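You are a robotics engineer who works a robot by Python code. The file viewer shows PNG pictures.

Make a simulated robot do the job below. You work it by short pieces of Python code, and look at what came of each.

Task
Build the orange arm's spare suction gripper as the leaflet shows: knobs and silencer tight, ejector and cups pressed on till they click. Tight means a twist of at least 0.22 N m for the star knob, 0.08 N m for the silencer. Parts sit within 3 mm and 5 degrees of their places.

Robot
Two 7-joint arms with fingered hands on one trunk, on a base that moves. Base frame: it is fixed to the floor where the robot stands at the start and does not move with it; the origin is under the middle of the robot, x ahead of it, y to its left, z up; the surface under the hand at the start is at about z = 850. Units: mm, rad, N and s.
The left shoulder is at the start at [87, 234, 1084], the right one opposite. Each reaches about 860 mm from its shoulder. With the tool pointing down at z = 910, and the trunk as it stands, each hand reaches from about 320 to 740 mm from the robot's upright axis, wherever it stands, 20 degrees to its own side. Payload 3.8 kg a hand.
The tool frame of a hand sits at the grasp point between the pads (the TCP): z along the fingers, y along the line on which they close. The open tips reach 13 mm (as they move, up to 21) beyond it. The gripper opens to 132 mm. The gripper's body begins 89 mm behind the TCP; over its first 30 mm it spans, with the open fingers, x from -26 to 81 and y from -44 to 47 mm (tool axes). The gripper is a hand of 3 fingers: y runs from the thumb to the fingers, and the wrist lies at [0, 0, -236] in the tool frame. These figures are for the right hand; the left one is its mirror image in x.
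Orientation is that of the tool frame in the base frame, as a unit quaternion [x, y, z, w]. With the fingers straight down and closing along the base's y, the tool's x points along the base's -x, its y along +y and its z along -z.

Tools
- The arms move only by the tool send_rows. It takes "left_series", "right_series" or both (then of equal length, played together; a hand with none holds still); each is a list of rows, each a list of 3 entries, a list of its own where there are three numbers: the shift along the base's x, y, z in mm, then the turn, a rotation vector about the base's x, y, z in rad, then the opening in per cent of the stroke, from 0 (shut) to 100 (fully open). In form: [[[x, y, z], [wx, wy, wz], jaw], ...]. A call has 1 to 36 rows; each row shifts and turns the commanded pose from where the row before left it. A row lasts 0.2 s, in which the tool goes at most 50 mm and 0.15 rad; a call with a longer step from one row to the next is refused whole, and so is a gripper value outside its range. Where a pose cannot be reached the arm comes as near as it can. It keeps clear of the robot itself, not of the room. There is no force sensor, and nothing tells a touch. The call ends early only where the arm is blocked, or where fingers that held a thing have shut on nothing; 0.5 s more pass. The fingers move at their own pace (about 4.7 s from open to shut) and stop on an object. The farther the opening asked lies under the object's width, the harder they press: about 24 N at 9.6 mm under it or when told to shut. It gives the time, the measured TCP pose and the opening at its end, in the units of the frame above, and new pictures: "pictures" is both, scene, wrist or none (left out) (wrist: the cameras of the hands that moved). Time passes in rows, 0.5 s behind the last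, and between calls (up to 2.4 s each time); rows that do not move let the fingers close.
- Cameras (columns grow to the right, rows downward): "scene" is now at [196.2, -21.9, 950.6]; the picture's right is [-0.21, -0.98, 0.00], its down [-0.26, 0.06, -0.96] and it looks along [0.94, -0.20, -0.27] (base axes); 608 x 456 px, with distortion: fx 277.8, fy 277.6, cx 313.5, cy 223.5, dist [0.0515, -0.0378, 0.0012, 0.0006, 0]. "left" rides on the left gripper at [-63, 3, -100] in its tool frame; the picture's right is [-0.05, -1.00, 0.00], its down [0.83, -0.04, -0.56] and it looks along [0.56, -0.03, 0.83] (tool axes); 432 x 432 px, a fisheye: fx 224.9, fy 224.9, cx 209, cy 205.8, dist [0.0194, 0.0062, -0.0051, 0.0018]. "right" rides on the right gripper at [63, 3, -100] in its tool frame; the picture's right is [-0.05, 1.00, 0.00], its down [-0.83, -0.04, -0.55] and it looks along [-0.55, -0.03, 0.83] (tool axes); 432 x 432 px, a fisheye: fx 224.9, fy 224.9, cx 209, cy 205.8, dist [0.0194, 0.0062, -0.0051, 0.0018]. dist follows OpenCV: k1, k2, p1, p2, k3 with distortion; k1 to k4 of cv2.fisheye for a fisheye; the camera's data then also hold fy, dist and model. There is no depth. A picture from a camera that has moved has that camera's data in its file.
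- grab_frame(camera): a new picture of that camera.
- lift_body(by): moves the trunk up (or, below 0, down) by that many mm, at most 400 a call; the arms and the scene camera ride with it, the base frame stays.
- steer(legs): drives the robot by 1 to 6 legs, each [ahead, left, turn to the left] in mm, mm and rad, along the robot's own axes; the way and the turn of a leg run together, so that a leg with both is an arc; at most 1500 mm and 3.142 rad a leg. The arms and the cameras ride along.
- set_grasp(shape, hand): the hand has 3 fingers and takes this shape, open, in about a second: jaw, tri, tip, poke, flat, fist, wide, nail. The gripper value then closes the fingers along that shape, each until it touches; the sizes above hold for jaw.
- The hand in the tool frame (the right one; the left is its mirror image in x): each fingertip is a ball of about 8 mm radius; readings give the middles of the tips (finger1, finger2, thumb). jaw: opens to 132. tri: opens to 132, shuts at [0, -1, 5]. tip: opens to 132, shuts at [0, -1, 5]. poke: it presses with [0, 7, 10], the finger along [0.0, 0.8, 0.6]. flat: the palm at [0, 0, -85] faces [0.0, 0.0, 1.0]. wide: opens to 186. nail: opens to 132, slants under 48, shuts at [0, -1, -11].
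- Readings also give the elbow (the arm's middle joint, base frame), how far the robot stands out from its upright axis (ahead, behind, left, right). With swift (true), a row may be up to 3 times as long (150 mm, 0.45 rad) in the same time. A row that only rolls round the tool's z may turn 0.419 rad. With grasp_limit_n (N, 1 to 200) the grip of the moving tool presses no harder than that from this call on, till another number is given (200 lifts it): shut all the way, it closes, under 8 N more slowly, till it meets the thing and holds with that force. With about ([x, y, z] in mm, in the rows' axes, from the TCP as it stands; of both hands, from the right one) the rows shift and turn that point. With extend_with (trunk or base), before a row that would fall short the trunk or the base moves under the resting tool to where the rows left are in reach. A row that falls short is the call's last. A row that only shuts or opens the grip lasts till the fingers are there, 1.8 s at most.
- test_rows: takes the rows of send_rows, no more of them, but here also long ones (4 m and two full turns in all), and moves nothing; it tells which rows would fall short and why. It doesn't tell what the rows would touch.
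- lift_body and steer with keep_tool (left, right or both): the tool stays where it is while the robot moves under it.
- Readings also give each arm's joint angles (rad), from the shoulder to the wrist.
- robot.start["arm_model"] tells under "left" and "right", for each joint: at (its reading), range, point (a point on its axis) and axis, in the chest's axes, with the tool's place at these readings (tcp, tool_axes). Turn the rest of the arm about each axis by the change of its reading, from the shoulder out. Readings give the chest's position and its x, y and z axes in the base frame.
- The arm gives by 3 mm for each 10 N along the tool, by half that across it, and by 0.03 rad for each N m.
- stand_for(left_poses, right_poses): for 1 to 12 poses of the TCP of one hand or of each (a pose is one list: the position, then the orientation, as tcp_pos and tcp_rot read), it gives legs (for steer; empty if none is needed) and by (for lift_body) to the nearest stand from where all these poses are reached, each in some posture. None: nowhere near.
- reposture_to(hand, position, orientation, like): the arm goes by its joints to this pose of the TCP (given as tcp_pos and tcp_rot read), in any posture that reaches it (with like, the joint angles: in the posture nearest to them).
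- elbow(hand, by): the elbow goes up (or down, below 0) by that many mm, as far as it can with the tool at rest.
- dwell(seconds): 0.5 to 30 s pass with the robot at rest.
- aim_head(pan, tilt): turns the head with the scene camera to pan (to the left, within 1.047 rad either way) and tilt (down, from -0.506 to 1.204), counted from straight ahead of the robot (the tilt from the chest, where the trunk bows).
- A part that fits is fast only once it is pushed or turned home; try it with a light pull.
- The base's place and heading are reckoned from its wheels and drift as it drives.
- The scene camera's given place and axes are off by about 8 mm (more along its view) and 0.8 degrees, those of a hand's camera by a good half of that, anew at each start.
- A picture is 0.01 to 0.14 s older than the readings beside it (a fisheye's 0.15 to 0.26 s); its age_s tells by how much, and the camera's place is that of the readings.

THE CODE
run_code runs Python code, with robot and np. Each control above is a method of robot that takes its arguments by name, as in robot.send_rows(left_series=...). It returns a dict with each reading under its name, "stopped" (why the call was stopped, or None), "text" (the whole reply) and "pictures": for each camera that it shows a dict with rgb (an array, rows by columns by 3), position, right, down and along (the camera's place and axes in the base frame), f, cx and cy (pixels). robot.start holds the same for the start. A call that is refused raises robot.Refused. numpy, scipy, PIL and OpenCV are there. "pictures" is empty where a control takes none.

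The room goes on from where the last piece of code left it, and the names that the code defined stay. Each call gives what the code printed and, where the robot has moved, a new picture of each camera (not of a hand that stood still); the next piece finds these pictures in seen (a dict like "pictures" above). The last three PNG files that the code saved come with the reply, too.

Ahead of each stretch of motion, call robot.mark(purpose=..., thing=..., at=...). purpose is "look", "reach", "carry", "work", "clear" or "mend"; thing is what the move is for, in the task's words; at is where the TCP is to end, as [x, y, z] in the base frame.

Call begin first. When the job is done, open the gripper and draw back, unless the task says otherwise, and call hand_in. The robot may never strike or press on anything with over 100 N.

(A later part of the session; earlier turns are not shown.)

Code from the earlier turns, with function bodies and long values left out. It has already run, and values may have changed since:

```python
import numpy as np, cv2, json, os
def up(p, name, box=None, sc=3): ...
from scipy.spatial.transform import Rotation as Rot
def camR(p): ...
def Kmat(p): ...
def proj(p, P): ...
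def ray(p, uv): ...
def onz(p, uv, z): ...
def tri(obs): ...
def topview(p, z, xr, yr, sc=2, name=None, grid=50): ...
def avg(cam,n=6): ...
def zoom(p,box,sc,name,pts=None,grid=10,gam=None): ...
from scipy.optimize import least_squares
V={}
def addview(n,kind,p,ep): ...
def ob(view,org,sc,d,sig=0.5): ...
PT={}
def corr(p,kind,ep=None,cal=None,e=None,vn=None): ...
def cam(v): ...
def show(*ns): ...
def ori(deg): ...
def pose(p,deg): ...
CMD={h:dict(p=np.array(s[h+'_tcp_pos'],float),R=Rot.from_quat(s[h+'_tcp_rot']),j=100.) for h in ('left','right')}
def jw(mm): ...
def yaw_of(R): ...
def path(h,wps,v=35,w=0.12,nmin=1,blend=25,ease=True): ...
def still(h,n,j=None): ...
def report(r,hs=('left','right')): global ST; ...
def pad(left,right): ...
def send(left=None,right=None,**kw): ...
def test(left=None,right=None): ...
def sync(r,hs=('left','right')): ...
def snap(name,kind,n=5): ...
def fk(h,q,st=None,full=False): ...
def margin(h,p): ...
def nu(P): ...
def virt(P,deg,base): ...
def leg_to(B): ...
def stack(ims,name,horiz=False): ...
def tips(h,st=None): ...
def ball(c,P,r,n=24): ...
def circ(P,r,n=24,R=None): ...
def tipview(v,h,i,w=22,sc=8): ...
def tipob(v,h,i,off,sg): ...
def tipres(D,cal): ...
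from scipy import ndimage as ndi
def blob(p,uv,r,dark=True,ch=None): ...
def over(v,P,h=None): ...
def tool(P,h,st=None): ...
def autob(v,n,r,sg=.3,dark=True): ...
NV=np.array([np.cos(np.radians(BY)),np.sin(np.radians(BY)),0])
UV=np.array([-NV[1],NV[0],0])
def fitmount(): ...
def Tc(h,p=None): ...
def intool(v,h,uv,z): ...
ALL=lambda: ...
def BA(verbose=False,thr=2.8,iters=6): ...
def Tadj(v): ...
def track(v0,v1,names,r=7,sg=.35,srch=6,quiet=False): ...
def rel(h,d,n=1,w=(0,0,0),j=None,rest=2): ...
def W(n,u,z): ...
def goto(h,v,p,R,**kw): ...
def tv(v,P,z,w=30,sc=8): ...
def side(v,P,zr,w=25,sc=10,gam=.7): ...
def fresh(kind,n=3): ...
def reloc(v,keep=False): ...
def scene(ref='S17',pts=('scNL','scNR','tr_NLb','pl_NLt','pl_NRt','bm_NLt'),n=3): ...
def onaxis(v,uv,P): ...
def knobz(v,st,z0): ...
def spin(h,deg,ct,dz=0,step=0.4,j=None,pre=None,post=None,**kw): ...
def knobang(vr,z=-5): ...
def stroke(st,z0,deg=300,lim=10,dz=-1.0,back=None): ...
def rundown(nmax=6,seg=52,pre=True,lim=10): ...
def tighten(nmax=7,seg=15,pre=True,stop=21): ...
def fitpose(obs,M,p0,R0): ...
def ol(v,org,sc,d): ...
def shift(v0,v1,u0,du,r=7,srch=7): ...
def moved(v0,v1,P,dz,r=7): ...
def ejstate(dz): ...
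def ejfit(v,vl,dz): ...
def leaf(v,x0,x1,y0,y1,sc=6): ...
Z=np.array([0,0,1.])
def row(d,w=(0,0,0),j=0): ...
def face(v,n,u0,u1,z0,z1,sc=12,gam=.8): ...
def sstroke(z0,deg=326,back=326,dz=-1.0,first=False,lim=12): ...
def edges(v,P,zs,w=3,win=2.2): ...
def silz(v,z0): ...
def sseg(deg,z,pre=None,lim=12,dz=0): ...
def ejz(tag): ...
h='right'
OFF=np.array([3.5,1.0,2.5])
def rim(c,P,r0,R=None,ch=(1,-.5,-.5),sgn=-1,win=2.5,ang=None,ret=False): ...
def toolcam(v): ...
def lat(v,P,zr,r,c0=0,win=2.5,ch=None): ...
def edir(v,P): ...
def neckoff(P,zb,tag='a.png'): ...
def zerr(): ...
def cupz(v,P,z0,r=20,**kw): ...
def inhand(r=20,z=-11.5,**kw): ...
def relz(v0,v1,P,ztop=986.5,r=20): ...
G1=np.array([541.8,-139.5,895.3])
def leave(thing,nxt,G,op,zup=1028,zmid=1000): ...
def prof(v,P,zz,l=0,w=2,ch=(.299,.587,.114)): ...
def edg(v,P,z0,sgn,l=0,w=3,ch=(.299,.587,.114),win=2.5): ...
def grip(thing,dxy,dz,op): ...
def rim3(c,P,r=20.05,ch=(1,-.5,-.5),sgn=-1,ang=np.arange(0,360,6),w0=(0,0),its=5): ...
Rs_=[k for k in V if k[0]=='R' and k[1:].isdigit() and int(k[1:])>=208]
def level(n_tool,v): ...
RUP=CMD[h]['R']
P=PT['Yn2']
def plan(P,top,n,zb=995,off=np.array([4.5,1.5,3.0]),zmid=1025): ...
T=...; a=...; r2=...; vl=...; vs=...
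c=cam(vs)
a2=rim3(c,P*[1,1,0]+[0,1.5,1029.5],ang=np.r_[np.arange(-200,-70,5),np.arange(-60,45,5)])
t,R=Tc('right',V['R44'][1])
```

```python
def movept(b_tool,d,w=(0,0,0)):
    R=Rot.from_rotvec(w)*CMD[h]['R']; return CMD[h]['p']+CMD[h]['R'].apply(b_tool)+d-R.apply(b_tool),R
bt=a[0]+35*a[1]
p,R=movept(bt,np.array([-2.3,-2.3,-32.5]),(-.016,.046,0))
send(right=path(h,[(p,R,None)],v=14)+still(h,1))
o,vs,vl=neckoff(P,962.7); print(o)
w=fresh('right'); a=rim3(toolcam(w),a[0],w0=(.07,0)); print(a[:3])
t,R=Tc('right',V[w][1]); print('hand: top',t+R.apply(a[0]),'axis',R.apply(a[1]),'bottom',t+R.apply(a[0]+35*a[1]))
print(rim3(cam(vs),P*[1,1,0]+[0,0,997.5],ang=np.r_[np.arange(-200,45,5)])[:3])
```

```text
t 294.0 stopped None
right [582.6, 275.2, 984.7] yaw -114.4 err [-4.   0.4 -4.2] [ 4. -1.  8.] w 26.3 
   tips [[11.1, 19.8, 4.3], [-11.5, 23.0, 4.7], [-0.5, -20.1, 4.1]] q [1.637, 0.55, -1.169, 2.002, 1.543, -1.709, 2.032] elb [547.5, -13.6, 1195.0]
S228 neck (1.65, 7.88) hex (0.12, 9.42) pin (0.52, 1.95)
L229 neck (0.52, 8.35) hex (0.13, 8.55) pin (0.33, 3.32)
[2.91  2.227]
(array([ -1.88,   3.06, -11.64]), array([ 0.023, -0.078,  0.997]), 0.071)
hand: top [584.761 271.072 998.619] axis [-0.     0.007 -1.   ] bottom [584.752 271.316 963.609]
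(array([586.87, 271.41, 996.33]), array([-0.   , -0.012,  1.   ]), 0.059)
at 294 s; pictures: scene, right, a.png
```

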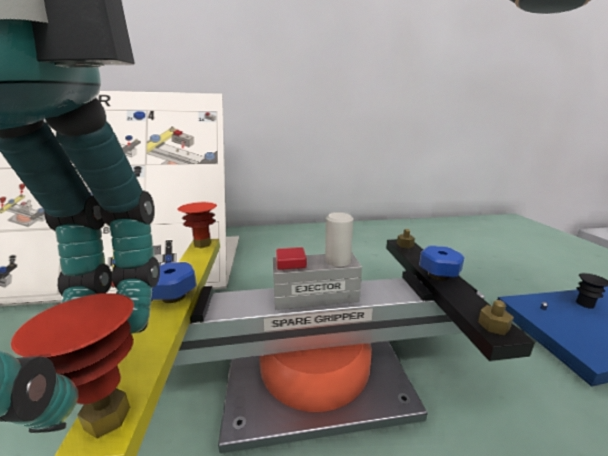

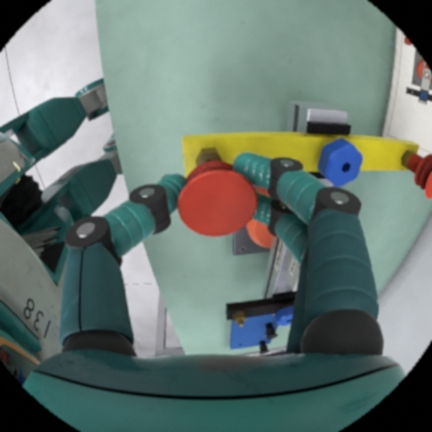

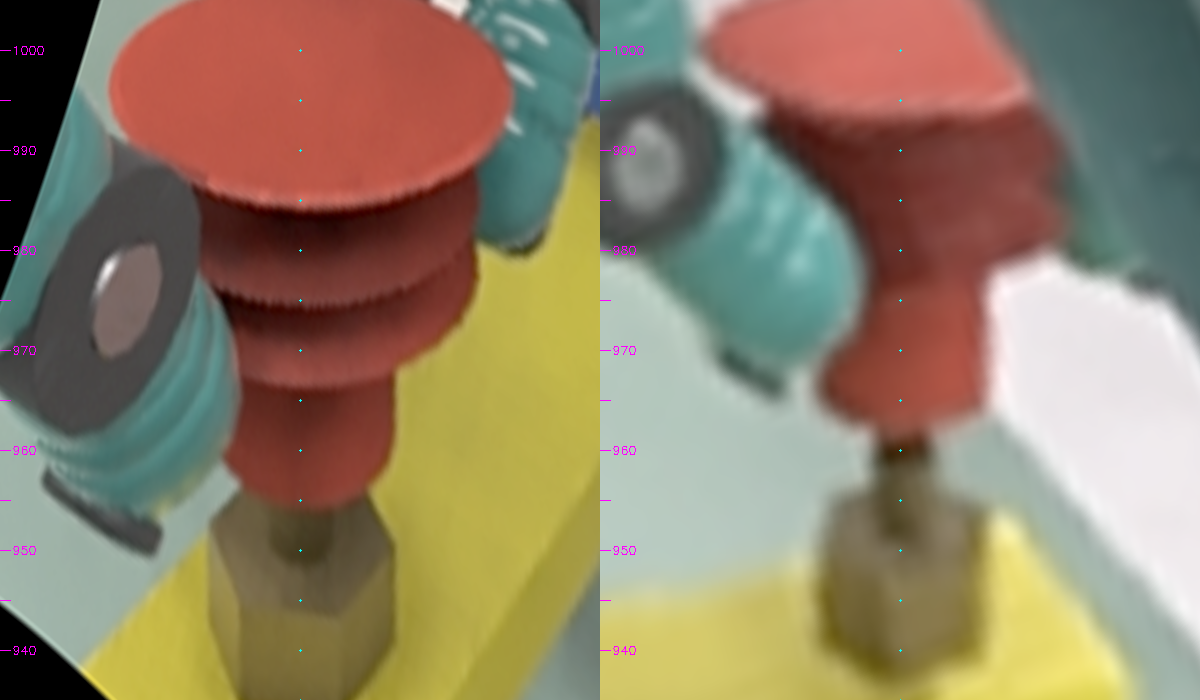

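```python
def fitc(c,P,r,ang,ch=(1,-1,0),sgn=-1,win=2.5):
    """centre pixel of a level circle of known radius"""
    g=c['rgb'].astype(float)@np.array(ch,float); P=np.array(P,float); ctr=np.zeros(2)
    for it in range(4):
        pts=[]
        for an in np.radians(ang):
            rr=np.arange(r-win-1,r+win+1,.05); q=np.c_[ctr[0]+rr*np.cos(an),ctr[1]+rr*np.sin(an),0*rr]
            uv=proj(c,P+q); pr=ndi.map_coordinates(g,[uv[:,1],uv[:,0]],order=3); d=ndi.gaussian_filter1d(pr,6,order=1); d=np.abs(d) if sgn==0 else d*sgn; d[:20]=0; d[-20:]=0; k=d.argmax()
            if d[k]<=0: continue
            wt=np.clip(d-.6*d[k],0,None)*(np.abs(np.arange(len(d))-k)<30); pts.append((q[:,:2]*wt[:,None]).sum(0)/wt.sum())
        pts=np.array(pts); s=least_squares(lambda y:np.hypot(*(pts-y).T)-r,ctr,loss='cauchy',f_scale=.3); ctr=s.x
    return P+[*ctr,0]
def az(v,P):
    d=cam(v)['position']-P; return np.degrees(np.arctan2(d[1],d[0]))
qs=fitc(cam(vs),P*[1,1,0]+[0,-.7,961.5],8.7,az(vs,P)+np.arange(-55,85,5)); ql=fitc(cam(vl),P*[1,1,0]+966*Z,8.7,az(vl,P)+np.arange(-80,85,5))
print(onaxis(vs,proj(cam(vs),qs),P),onaxis(vl,proj(cam(vl),ql),P))
def hexpts(P,zs=(941.4,951.4)):
    return np.vstack([[P*[1,1,0]+z*Z+9.3*(np.cos(t)*NV+np.sin(t)*UV) for t in np.radians(np.arange(0,360,60))] for z in zs])
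ims=[]
for ww,q,rad,sc in((vs,qs,45,6),(vl,ql,18,15),(w,None,30,9)):
    u=proj(cam(ww),P-5*Z); pts=hexpts(P) if q is None else np.vstack([hexpts(P),circ(q,8.7,16)])
    ims.append(zoom(V[ww][1],(u[0]-rad*.8,u[1]-rad,u[0]+rad*.8,u[1]+rad),sc,None,pts=over(ww,pts),gam=.7))
stack(ims,'a.png',True)
print(t+R.apply(a[0]+35*a[1]))
```

```text
(961.88, 0.6) (966.18, 0.49)
[584.752 271.316 963.609]
at 294 s; pictures: a.png
```

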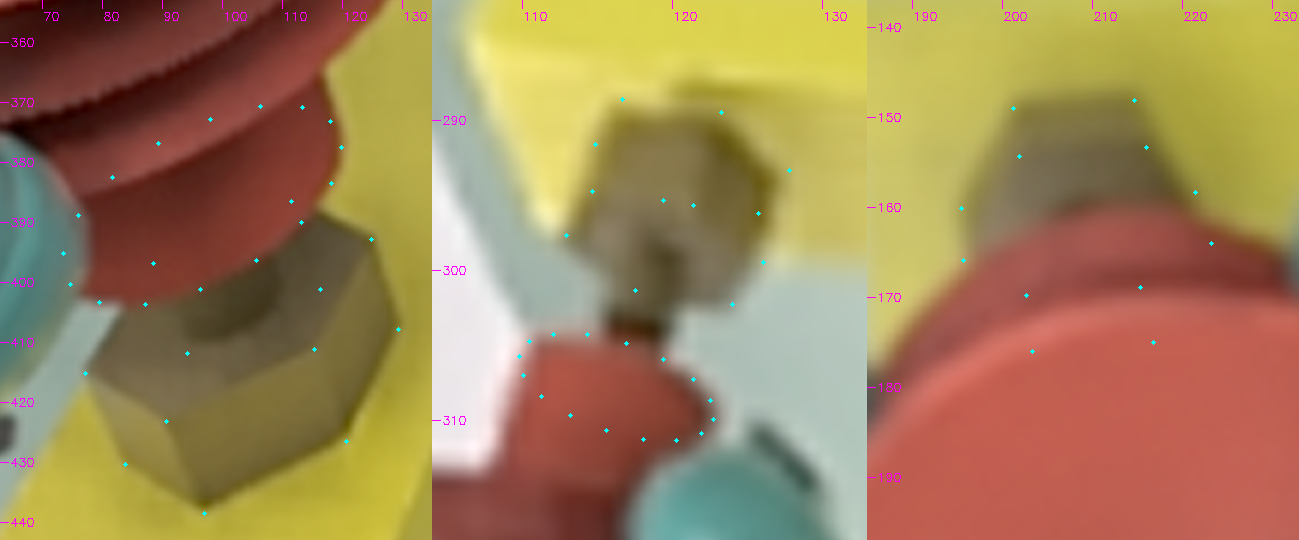

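```python
robot.mark(purpose='work',thing='second red cup',at=[583.5,276,973.5])
def top3(v,P,z,r=20.05,ang=np.arange(-200,45,5),**kw):
    b=rim3(cam(v),P*[1,1,0]+[1.5,0,z-1],r=r,ang=ang,**kw); return b[0],b[1],onaxis(v,proj(cam(v),b[0]),P)
print(top3(vs,P,997.5),CMD[h]['p'])
send(right=[row([1.05,.75,-.5]),row([0,0,-2]),row([0,0,-2.5]),row([0,0,-2.5])])
vs=scene(n=4); vl=fresh('left',4); w=fresh('right')
print(top3(vs,P,991),CMD[h]['p']); print(rim3(toolcam(w),a[0],w0=(.07,0))[:3])
stack([side(q,P,(930,1005),30,9) for q in (vs,vl)],'a.png',True)
```

```text
(array([586.88, 271.41, 996.32]), array([-0.001, -0.012,  1.   ]), (997.46, 1.17)) [586.588 274.772 988.852]
t 295.0 stopped None
right [584.8, 276.0, 978.3] yaw -114.6 err [-2.8  0.5 -3.1] [4. 2. 5.] w 26.3 
   tips [[11.1, 19.8, 4.3], [-11.5, 23.0, 4.7], [-0.5, -20.1, 4.1]] q [1.628, 0.543, -1.182, 1.997, 1.527, -1.702, 2.032] elb [551.9, -12.1, 1190.8]
(array([587.28, 272.78, 989.75]), array([0.01 , 0.007, 1.   ]), (991.4, -0.06)) [587.638 275.522 981.352]
(array([ -2.05,   3.01, -11.4 ]), array([ 0.02 , -0.074,  0.997]), 0.078)
at 295 s; pictures: scene, right, a.png
```

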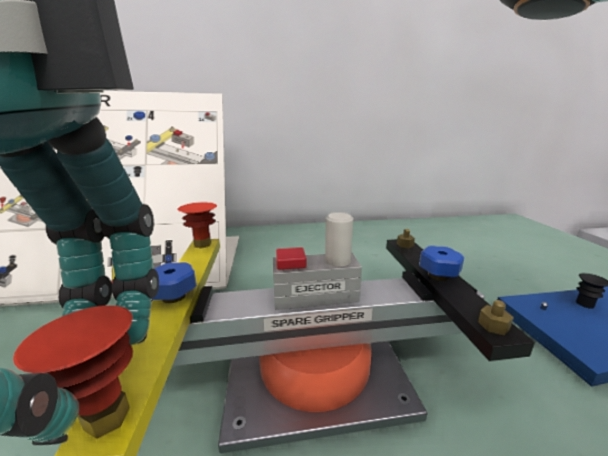

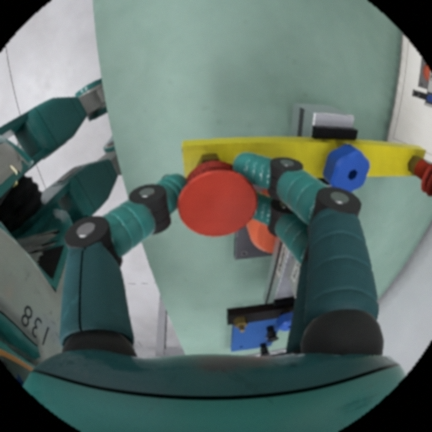

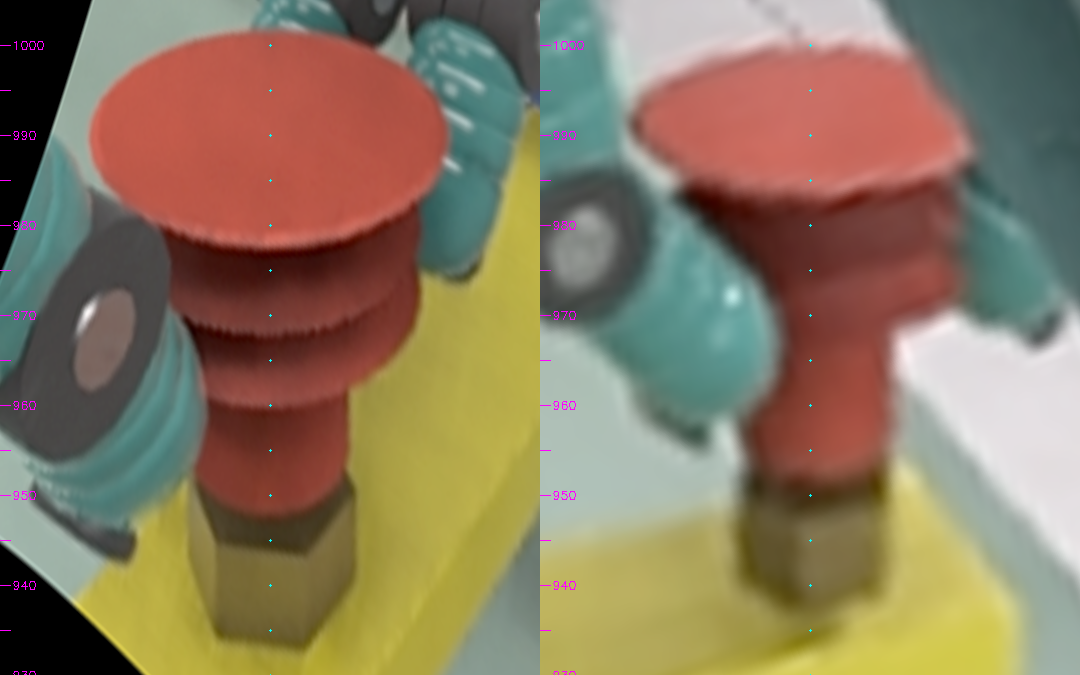

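```python
def gap(v,P,ch=(1,-1,0)):
    q=fitc(cam(v),P*[1,1,0]+952.5*Z,8.7,az(v,P)+np.arange(-40,70,5),ch=ch,win=3); return onaxis(v,proj(cam(v),q),P)
send(right=rel(h,[0,0,-9.7],4,rest=1))
vs0=scene(n=4); vl0=fresh('left',4); w=fresh('right')
tp=top3(vs0,P,987); print(tp,gap(vs0,P),CMD[h]['p']); print(rim3(toolcam(w),a[0],w0=(.07,0))[:3])
ims=[side(q,P,(930,1005),25,7) for q in (vs0,vl0)]
if tp[2][0]<987.2:
    send(right=rel(h,[0,0,7.2],3,rest=1))
    vs=scene(n=4); vl=fresh('left',4); w=fresh('right')
    print(top3(vs,P,987),gap(vs,P),CMD[h]['p']); print(rim3(toolcam(w),a[0],w0=(.07,0))[:3])
    ims+=[side(q,P,(930,1005),25,7) for q in (vs,vl)]
stack(ims,'a.png',True)
```

```text
t 296.0 stopped None
right [584.2, 274.9, 974.4] yaw -114.6 err [-3.4 -0.6  2.7] [ 5. -2.  6.] w 27.1 
   tips [[12.1, 20.3, 4.0], [-12.2, 22.0, 4.0], [-0.5, -20.1, 4.1]] q [1.618, 0.541, -1.19, 1.998, 1.51, -1.695, 2.032] elb [551.1, -10.8, 1187.1]
(array([586.23, 272.25, 985.66]), array([-0.008,  0.001,  1.   ]), (986.66, 0.23)) (951.58, 0.15) [587.638 275.522 971.652]
(array([ -1.95,   2.76, -12.59]), array([ 0.009, -0.071,  0.997]), 0.068)
t 296.9 stopped None
right [584.2, 275.5, 974.6] yaw -114.6 err [-3.4 -0.  -4.3] [4. 2. 4.] w 26.7 
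   tips [[12.1, 20.3, 4.0], [-12.2, 22.0, 4.0], [-0.2, -21.2, 3.7]] q [1.621, 0.543, -1.185, 2.0, 1.518, -1.698, 2.033] elb [552.5, -11.5, 1187.9]
(array([585.59, 272.29, 986.12]), array([-0.006,  0.001,  1.   ]), (986.73, 0.04)) (951.64, 0.04) [587.638 275.522 978.852]
(array([ -1.85,   2.64, -12.12]), array([ 0.014, -0.064,  0.998]), 0.071)
at 297 s; pictures: scene, right, a.png
```

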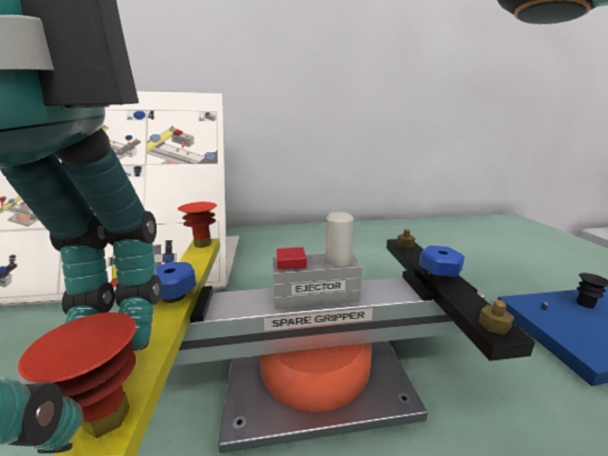

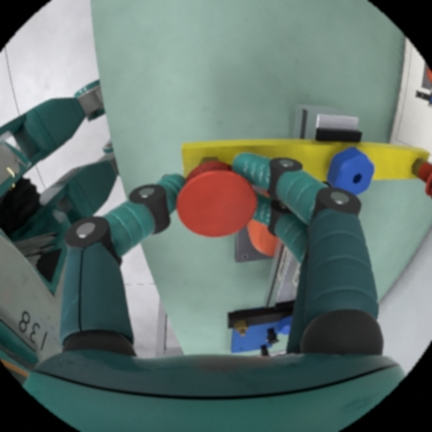

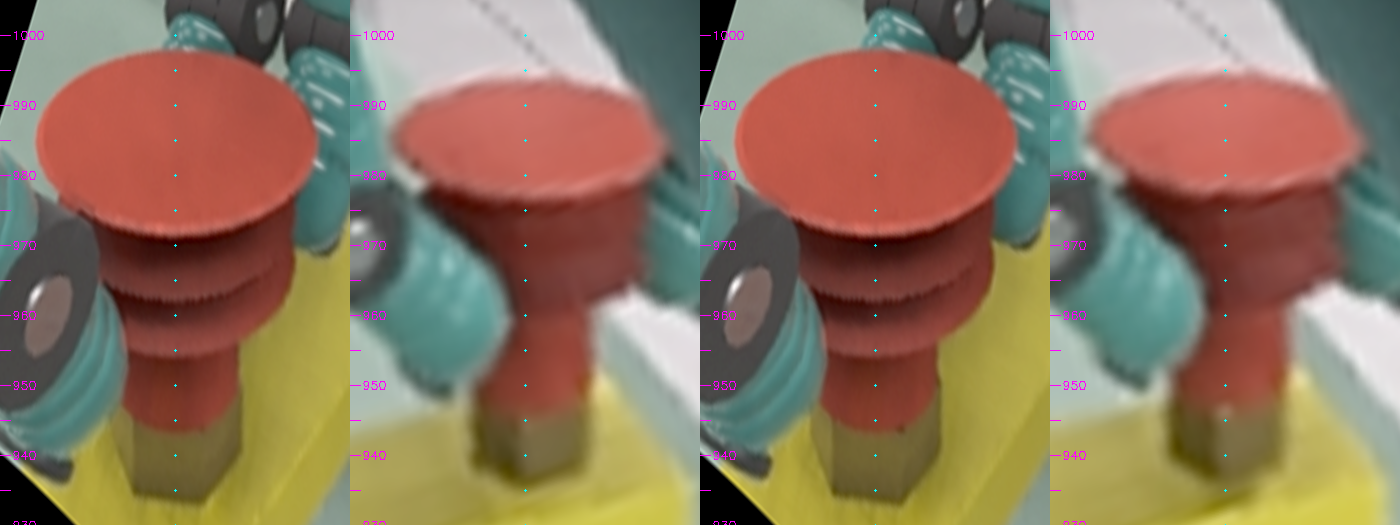

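```python
def leave(thing,nxt,G,op,op2,zup=1028,zmid=1000):
    robot.mark(purpose='clear',thing=thing,at=(CMD[h]['p']*[1,1,0]-OFF+zup*Z).tolist())
    send(right=[row([0,0,-2],j=0),row([0,0,0],j=jw(op))])
    robot.mark(purpose='reach',thing=nxt,at=(G-OFF).tolist())
    p0=CMD[h]['p'].copy()
    r=path(h,[(p0*[1,1,0]+zup*Z,None,None),(G*[1,1,0]+zmid*Z,RUP,jw(op2)),(G+36*Z,None,None)],v=42,blend=20)
    print(np.round(p0+np.cumsum([q[0] for q in r],0),0).tolist())
    send(right=r+still(h,1))
G2=np.array([494.6,-250.1,894.3]); G3=(G1-[0,0,1.1]+G2)/2-2.2*NV
leave('second red cup','first black cup',G3,50,44,1042,1010)
snap('R45','right'); vl=fresh('left',4); vs=scene(n=4)
print(top3(vs,P,987),gap(vs,P))
tc=toolcam('R45'); print(rim(tc,[0,2,27],14.8,ch=(-.5,0,1),sgn=1,ang=np.arange(70,291,10),win=4))
stack([side(vs,P,(925,1005),30,8),zoom(V['R45'][1],(130,110,310,270),4,None,grid=20,gam=.6)],'a.png',True)
```

```text
t 298.2 stopped None
right [584.4, 274.2, 973.2] yaw -114.6 err [-3.2 -1.3 -3.7] [5. 0. 6.] w 50.2 
   tips [[12.0, 32.5, 5.1], [-11.3, 32.8, 5.4], [-0.3, -33.6, 4.1]] q [1.618, 0.543, -1.187, 2.0, 1.515, -1.696, 2.032] elb [549.7, -12.0, 1186.0]
[[588.0, 276.0, 998.0], [587.0, 272.0, 1035.0], [582.0, 238.0, 1039.0], [576.0, 197.0, 1037.0], [569.0, 156.0, 1034.0], [563.0, 115.0, 1031.0], [557.0, 74.0, 1028.0], [551.0, 34.0, 1026.0], [545.0, -7.0, 1023.0], [538.0, -48.0, 1020.0], [532.0, -89.0, 1017.0], [526.0, -130.0, 1014.0], [520.0, -170.0, 1012.0], [516.0, -194.0, 992.0], [516.0, -194.0, 951.0], [516.0, -194.0, 930.0]]
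t 301.9 stopped None
right [512.5, -191.8, 927.8] yaw -114.5 err [-3.7  2.1 -2.5] [ 3. -0.  9.] w 50.1 
   tips [[11.9, 33.3, 5.7], [-11.3, 32.8, 5.4], [-0.3, -33.6, 4.1]] q [0.965, 1.836, -1.077, 1.983, 1.723, -1.218, 0.674] elb [234.4, -231.1, 1262.2]
(array([586.81, 272.55, 985.26]), array([-0.012,  0.003,  1.   ]), (986.69, 0.06)) (951.62, 0.11)
(array([-2.437,  1.866, 27.   ]), np.float64(14.85), 0.04)
at 302 s; pictures: scene, right, a.png
```

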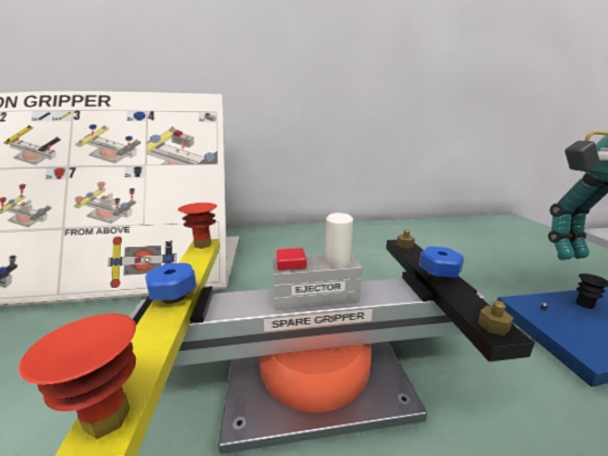

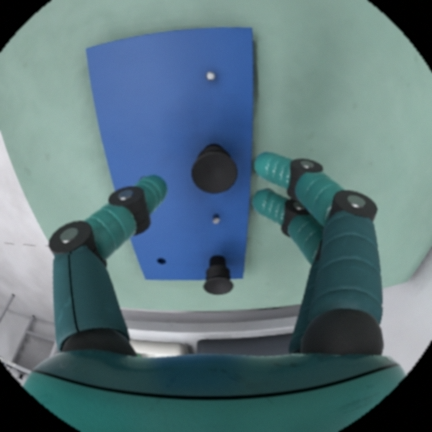

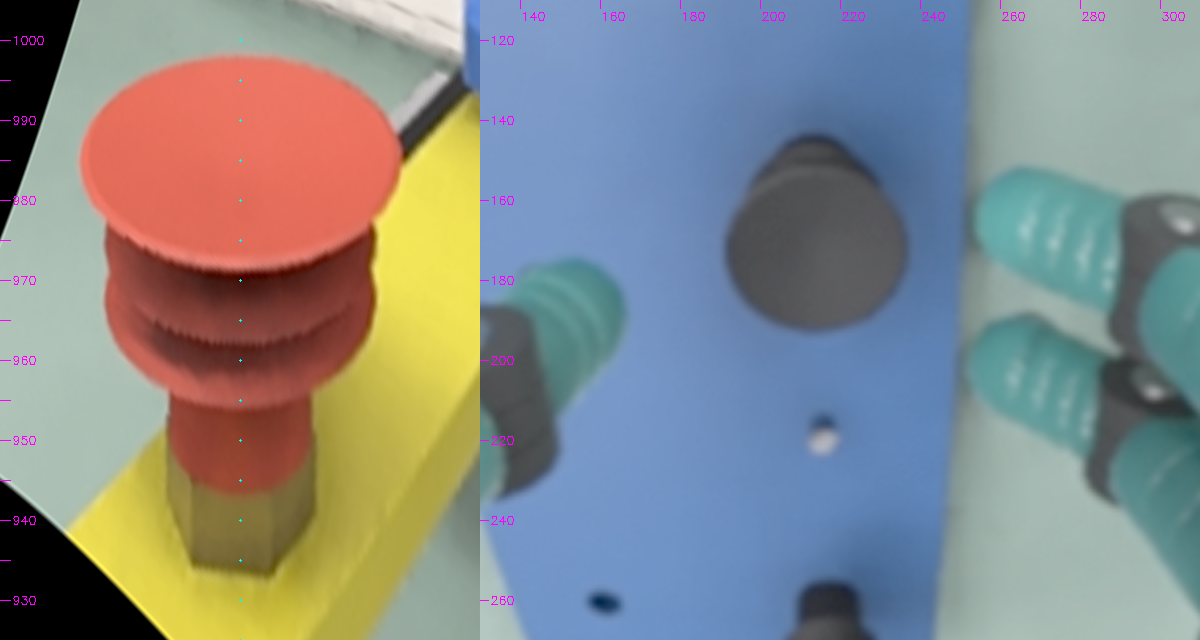

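```python
def grip(thing,dxy,dz,op):
    p=CMD[h]['p']+CMD[h]['R'].apply([dxy[0],dxy[1],0])*[1,1,0]-dz*Z
    robot.mark(purpose='reach',thing=thing,at=(p-OFF).tolist())
    send(right=path(h,[(p+[0,0,dz*.55],None,jw(op)),(p,None,None)],v=18)+[row([0,0,0],j=jw(op))]+still(h,3,0))
grip('first black cup',(-3.1,-.9),36,42)
w=fresh('right'); BK=dict(ch=(-.5,0,1),sgn=1)
a=rim3(toolcam(w),[0,2,-10.5],r=14.9,ang=np.arange(50,311,6),**BK); print(a[:3])
vs=scene(n=4)
stack([side(vs,PT['blk1'],(855,935),30,8),zoom(V[w][1],(150,140,280,260),6,None,grid=20,gam=.6,pts=a[3])],'a.png',True)
```

```text
t 304.7 stopped None
right [512.1, -196.4, 891.1] yaw -114.7 err [-2.  -0.1 -3.1] [ 2. -3.  6.] w 17.6 
   tips [[11.7, 16.3, 6.0], [-12.2, 14.9, 5.0], [-0.3, -18.1, 3.6]] q [0.909, 1.792, -1.11, 1.962, 1.663, -1.143, 0.682] elb [240.5, -236.7, 1248.9]
(array([  0.85,   0.48, -10.36]), array([0.008, 0.022, 1.   ]), 0.061)
at 305 s; pictures: scene, right, a.png
```

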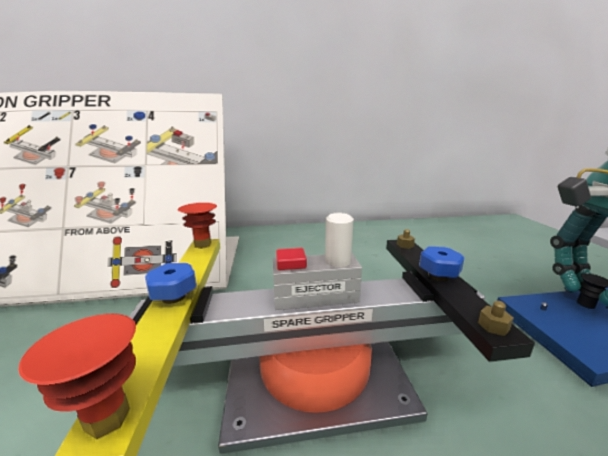

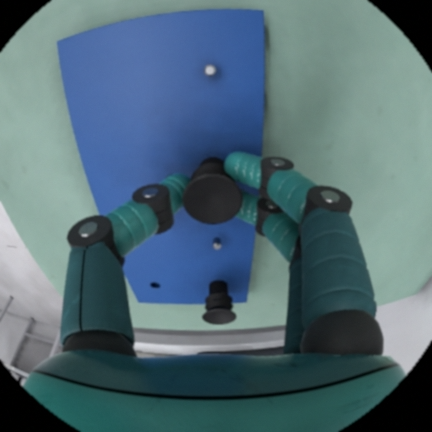

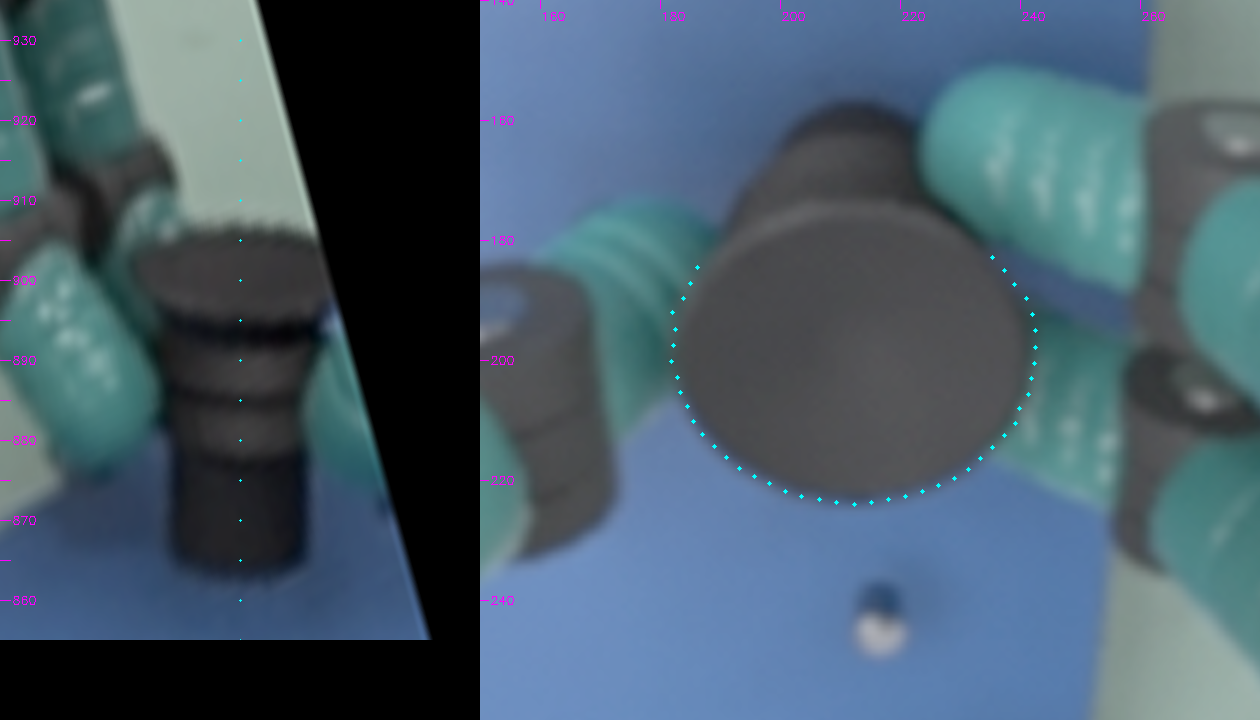

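```python
def carry(thing,P,a,zb=990,off=np.array([3.7,0.5,3.0])):
    R=level(a[1]*[.5,.5,1]/np.linalg.norm(a[1]*[.5,.5,1]),None) if abs(a[1][:2]).max()<.04 else level(a[1],None)
    T=P*[1,1,0]+zb*Z-R.apply(a[0]+35*a[1]); p0=CMD[h]['p'].copy()
    r1=[row([0,0,4]),row([0,0,10])]; CMD[h]['p']=p0+14*Z
    r2=path(h,[(p0*[1,1,0]+965*Z,None,None),(p0*[.45,.45,0]+(T+off)*[.55,.55,1]+2*Z,None,None),(T+off,R,None)],v=38,blend=45)
    CMD[h]['p']=p0; print(np.round(p0+np.cumsum([q[0] for q in r1+r2],0),0).tolist())
    t=test(right=r1+r2); assert 'every row is in reach' in t['text']
    robot.mark(purpose='carry',thing=thing,at=(T-38*Z).tolist()); send(right=r1+r2+still(h,1))
P=PT['Bf2']
carry('first black cup',P,a)
snap('R46','right'); vs=scene(n=4); vl=fresh('left',4)
BK=dict(ch=(0,.6,.4),sgn=1)
a=rim3(toolcam('R46'),a[0],r=14.9,ang=np.arange(50,311,6),**BK); print(a[:3])
zoom(V['R46'][1],(150,120,280,250),7,'a.png',pts=np.vstack([over('R46',np.vstack([[P],hexpts(P)])),a[3]]),grid=20,gam=.6)
stack([side(vs,P,(935,1035),30,8),side(vl,P,(935,1035),30,8)],'b.png',True)
```

```text
[[514.0, -196.0, 898.0], [514.0, -196.0, 908.0], [514.0, -196.0, 927.0], [517.0, -192.0, 956.0], [532.0, -170.0, 978.0], [552.0, -141.0, 994.0], [572.0, -113.0, 1008.0], [592.0, -84.0, 1017.0], [612.0, -54.0, 1019.0], [634.0, -23.0, 1018.0], [644.0, -8.0, 1018.0]]
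TEST every row is in reach
right fingertips at the last pose, as now bent (base frame): [[660.0, -3.0, 1008.0], [649.0, -24.0, 1009.0], [625.0, 0.0, 1012.0]]
t 307.6 stopped None
right [641.2, -7.9, 1013.4] yaw -114.5 err [-2.9 -0.3 -4.3] [ 7. -3.  8.] w 17.9 
   tips [[11.1, 14.8, 5.7], [-12.2, 14.9, 5.0], [-0.5, -17.3, 4.0]] q [1.435, 1.26, -1.056, 1.868, 1.691, -1.66, 1.194] elb [408.2, -192.3, 1221.8]
(array([-0.36,  0.46, -9.4 ]), array([ 0.031, -0.017,  0.999]), 0.106)
at 308 s; pictures: scene, right, a.png, b.png
```

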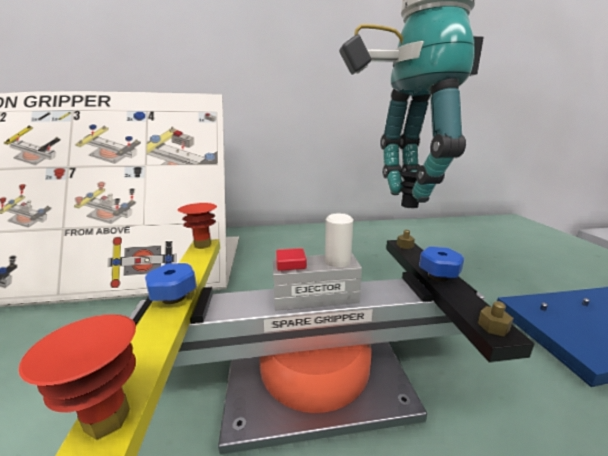

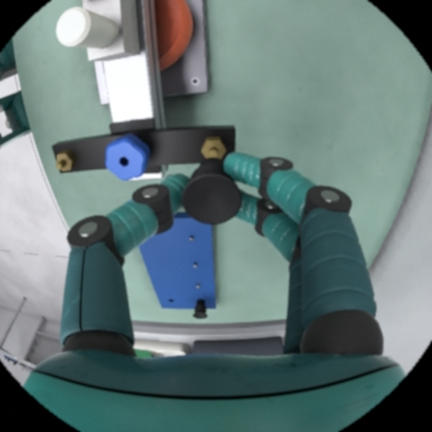

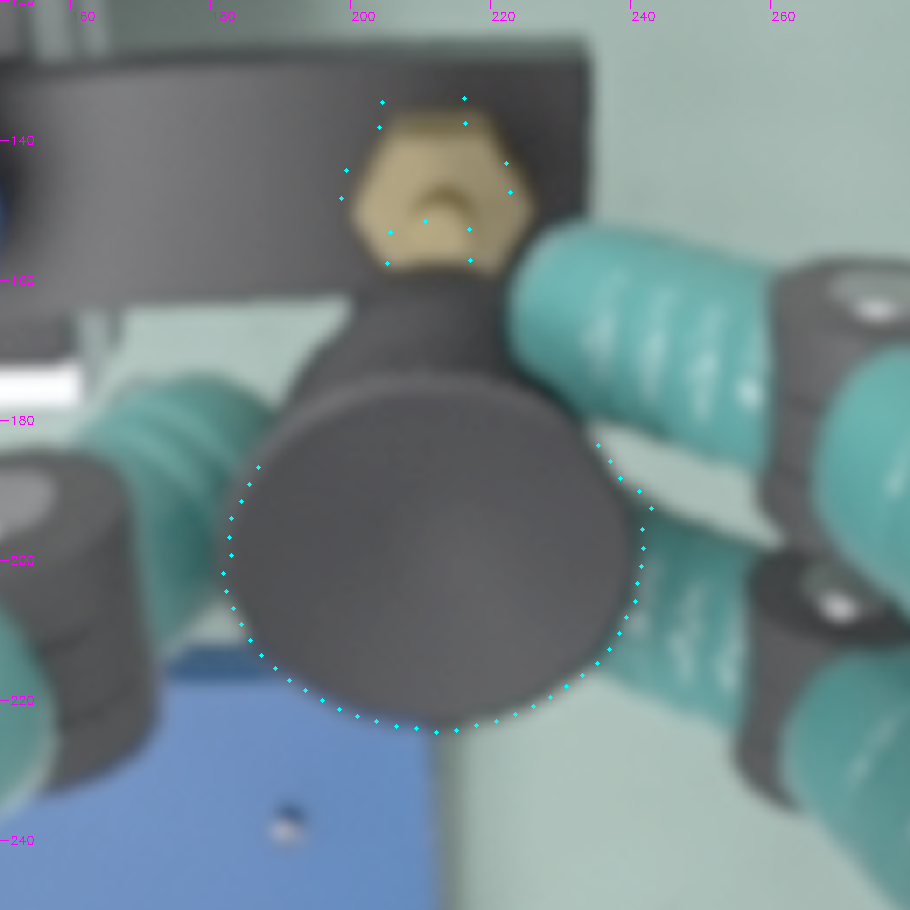

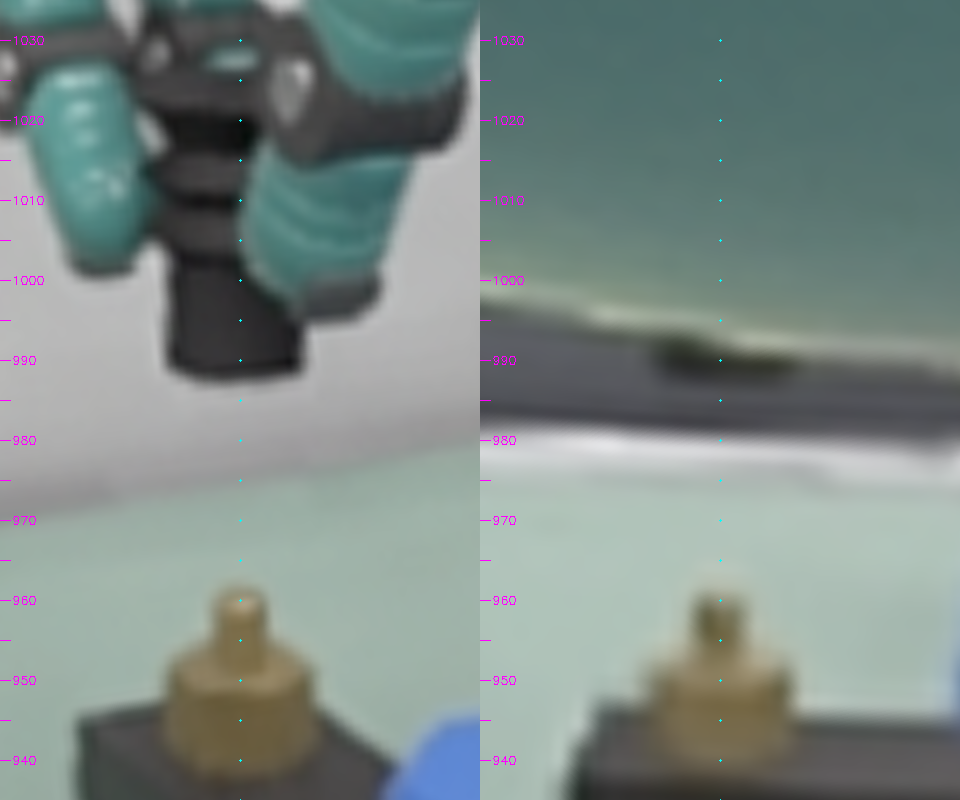

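```python
def handoff(v,uvhex,zb,zt=24.6):
    tc=toolcam(v); t,R=Tc('right',V[v][1])
    b=fitc(tc,[1,1,zt],8.7,np.arange(-40,41,4),ch=(.3,.6,.1),sgn=1,win=2)
    n=onz(tc,uvhex,zt+zb-951.4); d=R.apply(n-b)
    print('neck',b.round(2),'hex',n.round(2),'shift',d.round(2),'n,u',round(d@NV,2),round(d@UV,2)); return d
print(fitc(toolcam(w),[1,1,24.6],8.7,np.arange(-40,41,4),ch=(.3,.6,.1),sgn=1,win=2))
d=handoff('R46',(150+442/7,120+207/7),990)
print(vs,edir(vs,P),'neck',lat(vs,P,(990.5,993),8.6,-.5),'pin',lat(vs,P,(956,959),3.3,win=1.5),'hex',lat(vs,P,(948,950.5),9))
print(vl,edir(vl,P),'neck',lat(vl,P,(989.5,990.5),8.6,0),'pin',lat(vl,P,(956,959),3.3,win=1.5),'hex',lat(vl,P,(948,950.5),9))
print('neck left edge',[sum(np.array(lat(vs,P,(z,z+1),8.6,-.5))*[1,-1]) for z in (991,994,997,1000)])
```

```text
[ 1.32   0.991 24.6  ]
neck [ 1.14  0.41 24.6 ] hex [ 0.69  1.79 63.2 ] shift [  0.76  -0.85 -38.61] n,u 1.04 -0.45
S244 [-0.799 -0.602] neck (-0.69, 8.85) pin (-0.05, 3.49) hex (-0.06, 9.37)
L245 [-0.958  0.288] neck (0.62, 9.01) pin (-0.13, 3.21) hex (-0.14, 9.24)
neck left edge [np.float64(-9.549999999999999), np.float64(-9.46), np.float64(-9.19), np.float64(-9.41)]
at 308 s; pictures: none, as the robot has not moved
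```

```python
def neckoff2(P,zb,tag='a.png'):
    vs=scene(n=4); vl=fresh('left',5); A=[];b=[]
    for w in (vs,vl):
        nk=lat(w,P,(zb+.5,zb+3),8.7); hx=lat(w,P,(947,950),9.2); pn=lat(w,P,(955.5,957.5),3.3,win=1.5)
        print(w,'neck',nk,'hex',hx,'pin',pn); A.append(edir(w,P)); b.append(hx[0]-nk[0])
    vr=fresh('right',4)
    stack([side(w,P,(935,1005),22,10) for w in (vs,vl)]+[zoom(V[vr][1],(185,135,240,205),10,None,gam=.6)],tag,True)
    return np.linalg.solve(A,b),vs,vl,vr
p=CMD[h]['p']+[.36,-1.26,-27.5]
send(right=path(h,[(p,None,None)],v=14)+still(h,1))
o,vs,vl,vr=neckoff2(P,962.5); print(o)
```

```text
t 308.5 stopped None
right [640.4, -7.7, 987.3] yaw -114.4 err [-4.1  1.2 -2.9] [ 5. -4. 10.] w 17.9 
   tips [[12.1, 14.7, 5.2], [-12.2, 14.9, 5.0], [-0.5, -17.3, 4.0]] q [1.386, 1.251, -1.072, 1.88, 1.648, -1.614, 1.194] elb [406.1, -194.0, 1211.8]
S246 neck (-0.35, 8.71) hex (-0.09, 9.35) pin (-0.1, 3.34)
L247 neck (-0.55, 8.27) hex (0.05, 9.26) pin (0.55, 3.58)
[-0.541  0.286]
at 309 s; pictures: scene, right, a.png
```

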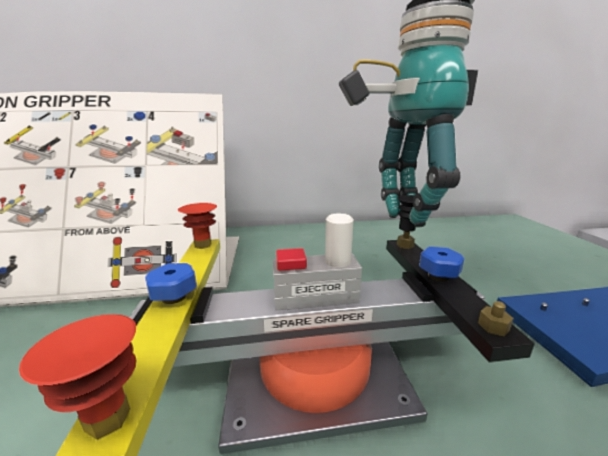

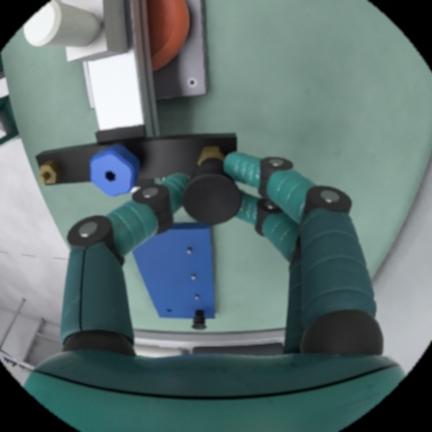

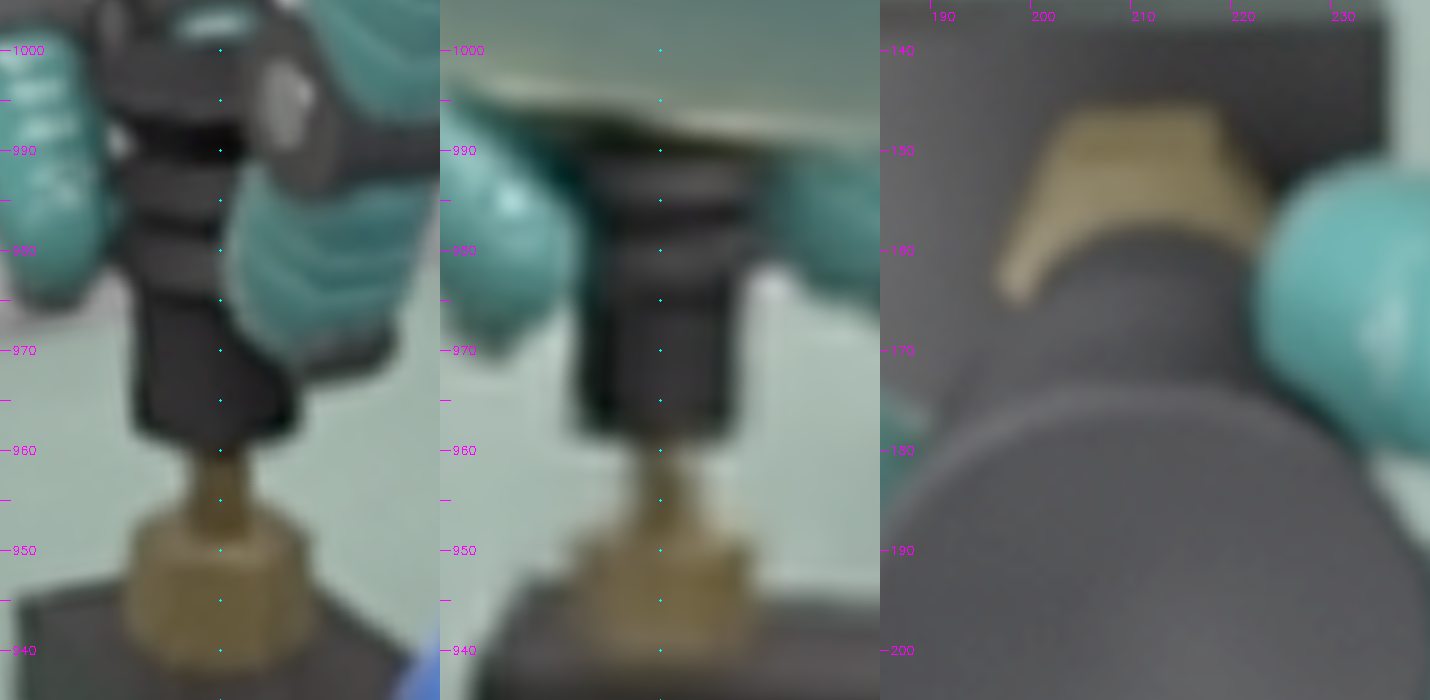

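```python
def ridge(v0,v1,P,z0,dz):
    e=np.r_[edir(v0,P),0]; a=moved(v0,v1,P*[1,1,0]+938*Z,0,4); b=moved(v0,v1,P*[1,1,0]+z0*Z-5*e,dz,5); return round(float(b[0]-a[0]),2),round(b[1]-a[1],2),a[2],b[2]
robot.mark(purpose='work',thing='first black cup',at=[640,-7.5,976])
vsA=vs
send(right=[row([-.6,.35,-.5]),row([0,0,-2]),row([0,0,-2]),row([0,0,-2])])
vs=scene(n=4); dz=ridge(vsA,vs,P,986,-6.5); print(dz); ims=[side(vs,P,(930,1005),22,9)]
if dz[0]<-5:
    vsB=vs
    send(right=rel(h,[0,0,-(11+dz[0])-5],4,rest=1))
    vs0=scene(n=4); vl0=fresh('left',4); print(ridge(vsA,vs0,P,986,-11),CMD[h]['p']); ims+=[side(q,P,(930,1005),22,9) for q in (vs0,vl0)]
stack(ims,'a.png',True)
```

```text
t 309.6 stopped None
right [641.1, -8.9, 978.3] yaw -114.4 err [-2.8 -0.4 -5.4] [ 7. -3. 10.] w 17.9 
   tips [[12.1, 14.7, 5.2], [-12.2, 14.9, 5.0], [-0.5, -17.3, 4.0]] q [1.374, 1.248, -1.077, 1.881, 1.635, -1.602, 1.194] elb [407.5, -195.1, 1209.1]
(-7.22, -0.04, 0.99, 0.84)
t 310.7 stopped None
right [640.8, -8.5, 974.4] yaw -114.7 err [-3.1  0.  -0.5] [ 6. -6.  6.] w 17.9 
   tips [[12.1, 14.7, 5.2], [-12.2, 14.9, 5.0], [0.2, -18.0, 2.9]] q [1.365, 1.244, -1.079, 1.881, 1.627, -1.593, 1.194] elb [411.4, -195.7, 1205.1]
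(-10.9, 0.55, 0.98, 0.85) [643.876  -8.546 974.879]
at 311 s; pictures: scene, right, a.png
```

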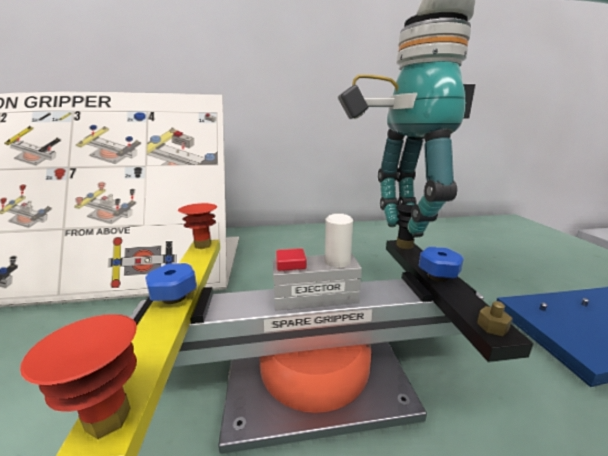

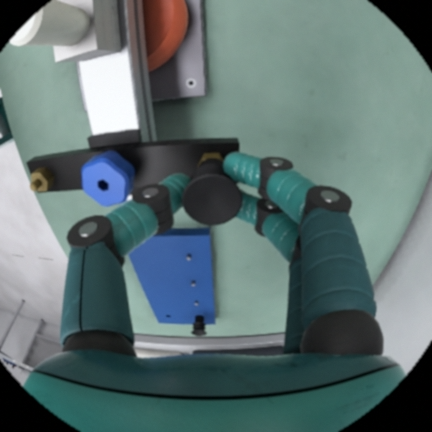

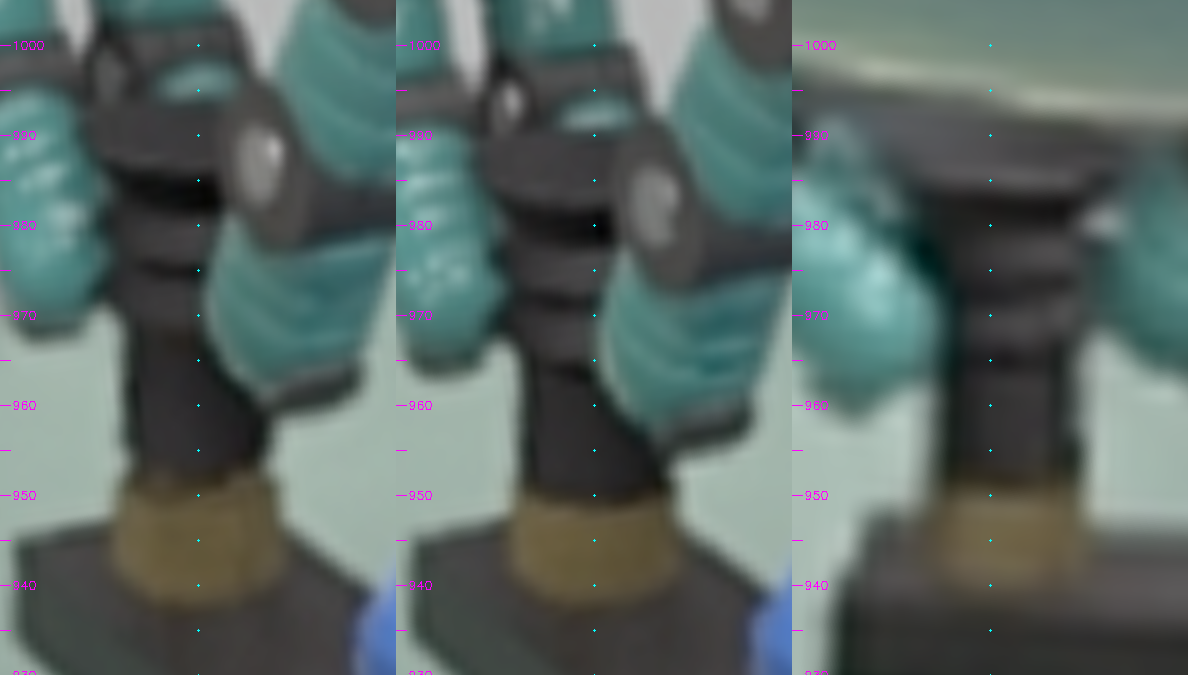

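```python
def hexh(v,P): 
    e=[edg(v,P,948.6-(1.8 if P[0]<560 else 0),-1,0,2.5),edg(v,P,938-(2 if P[0]<560 else 0),1,0,2.5)]; return e,round(e[0]-e[1],2)
send(right=rel(h,[0,0,7.6],3,rest=1))
vs=scene(n=5); vl=fresh('left',4)
print(ridge(vs0,vs,P,975,0),hexh(vsB,P),hexh(vs0,P),hexh(vs,P),CMD[h]['p'])
stack([side(q,P,(930,1005),22,9) for q in (vs0,vs,vl)],'a.png',True)
```

```text
t 312.0 stopped None
right [640.5, -8.6, 976.8] yaw -114.5 err [-3.4 -0.1 -5.7] [ 7. -3.  8.] w 17.0 
   tips [[12.1, 14.7, 5.2], [-12.2, 14.9, 5.0], [0.2, -18.0, 2.9]] q [1.368, 1.246, -1.077, 1.885, 1.63, -1.599, 1.197] elb [407.4, -195.9, 1203.2]
(0.09, -2.2, 0.97, 0.94) ([950.4, 938.13], 12.27) ([948.55, 938.27], 10.28) ([948.85, 938.14], 10.71) [643.876  -8.546 982.479]
at 312 s; pictures: scene, a.png
```

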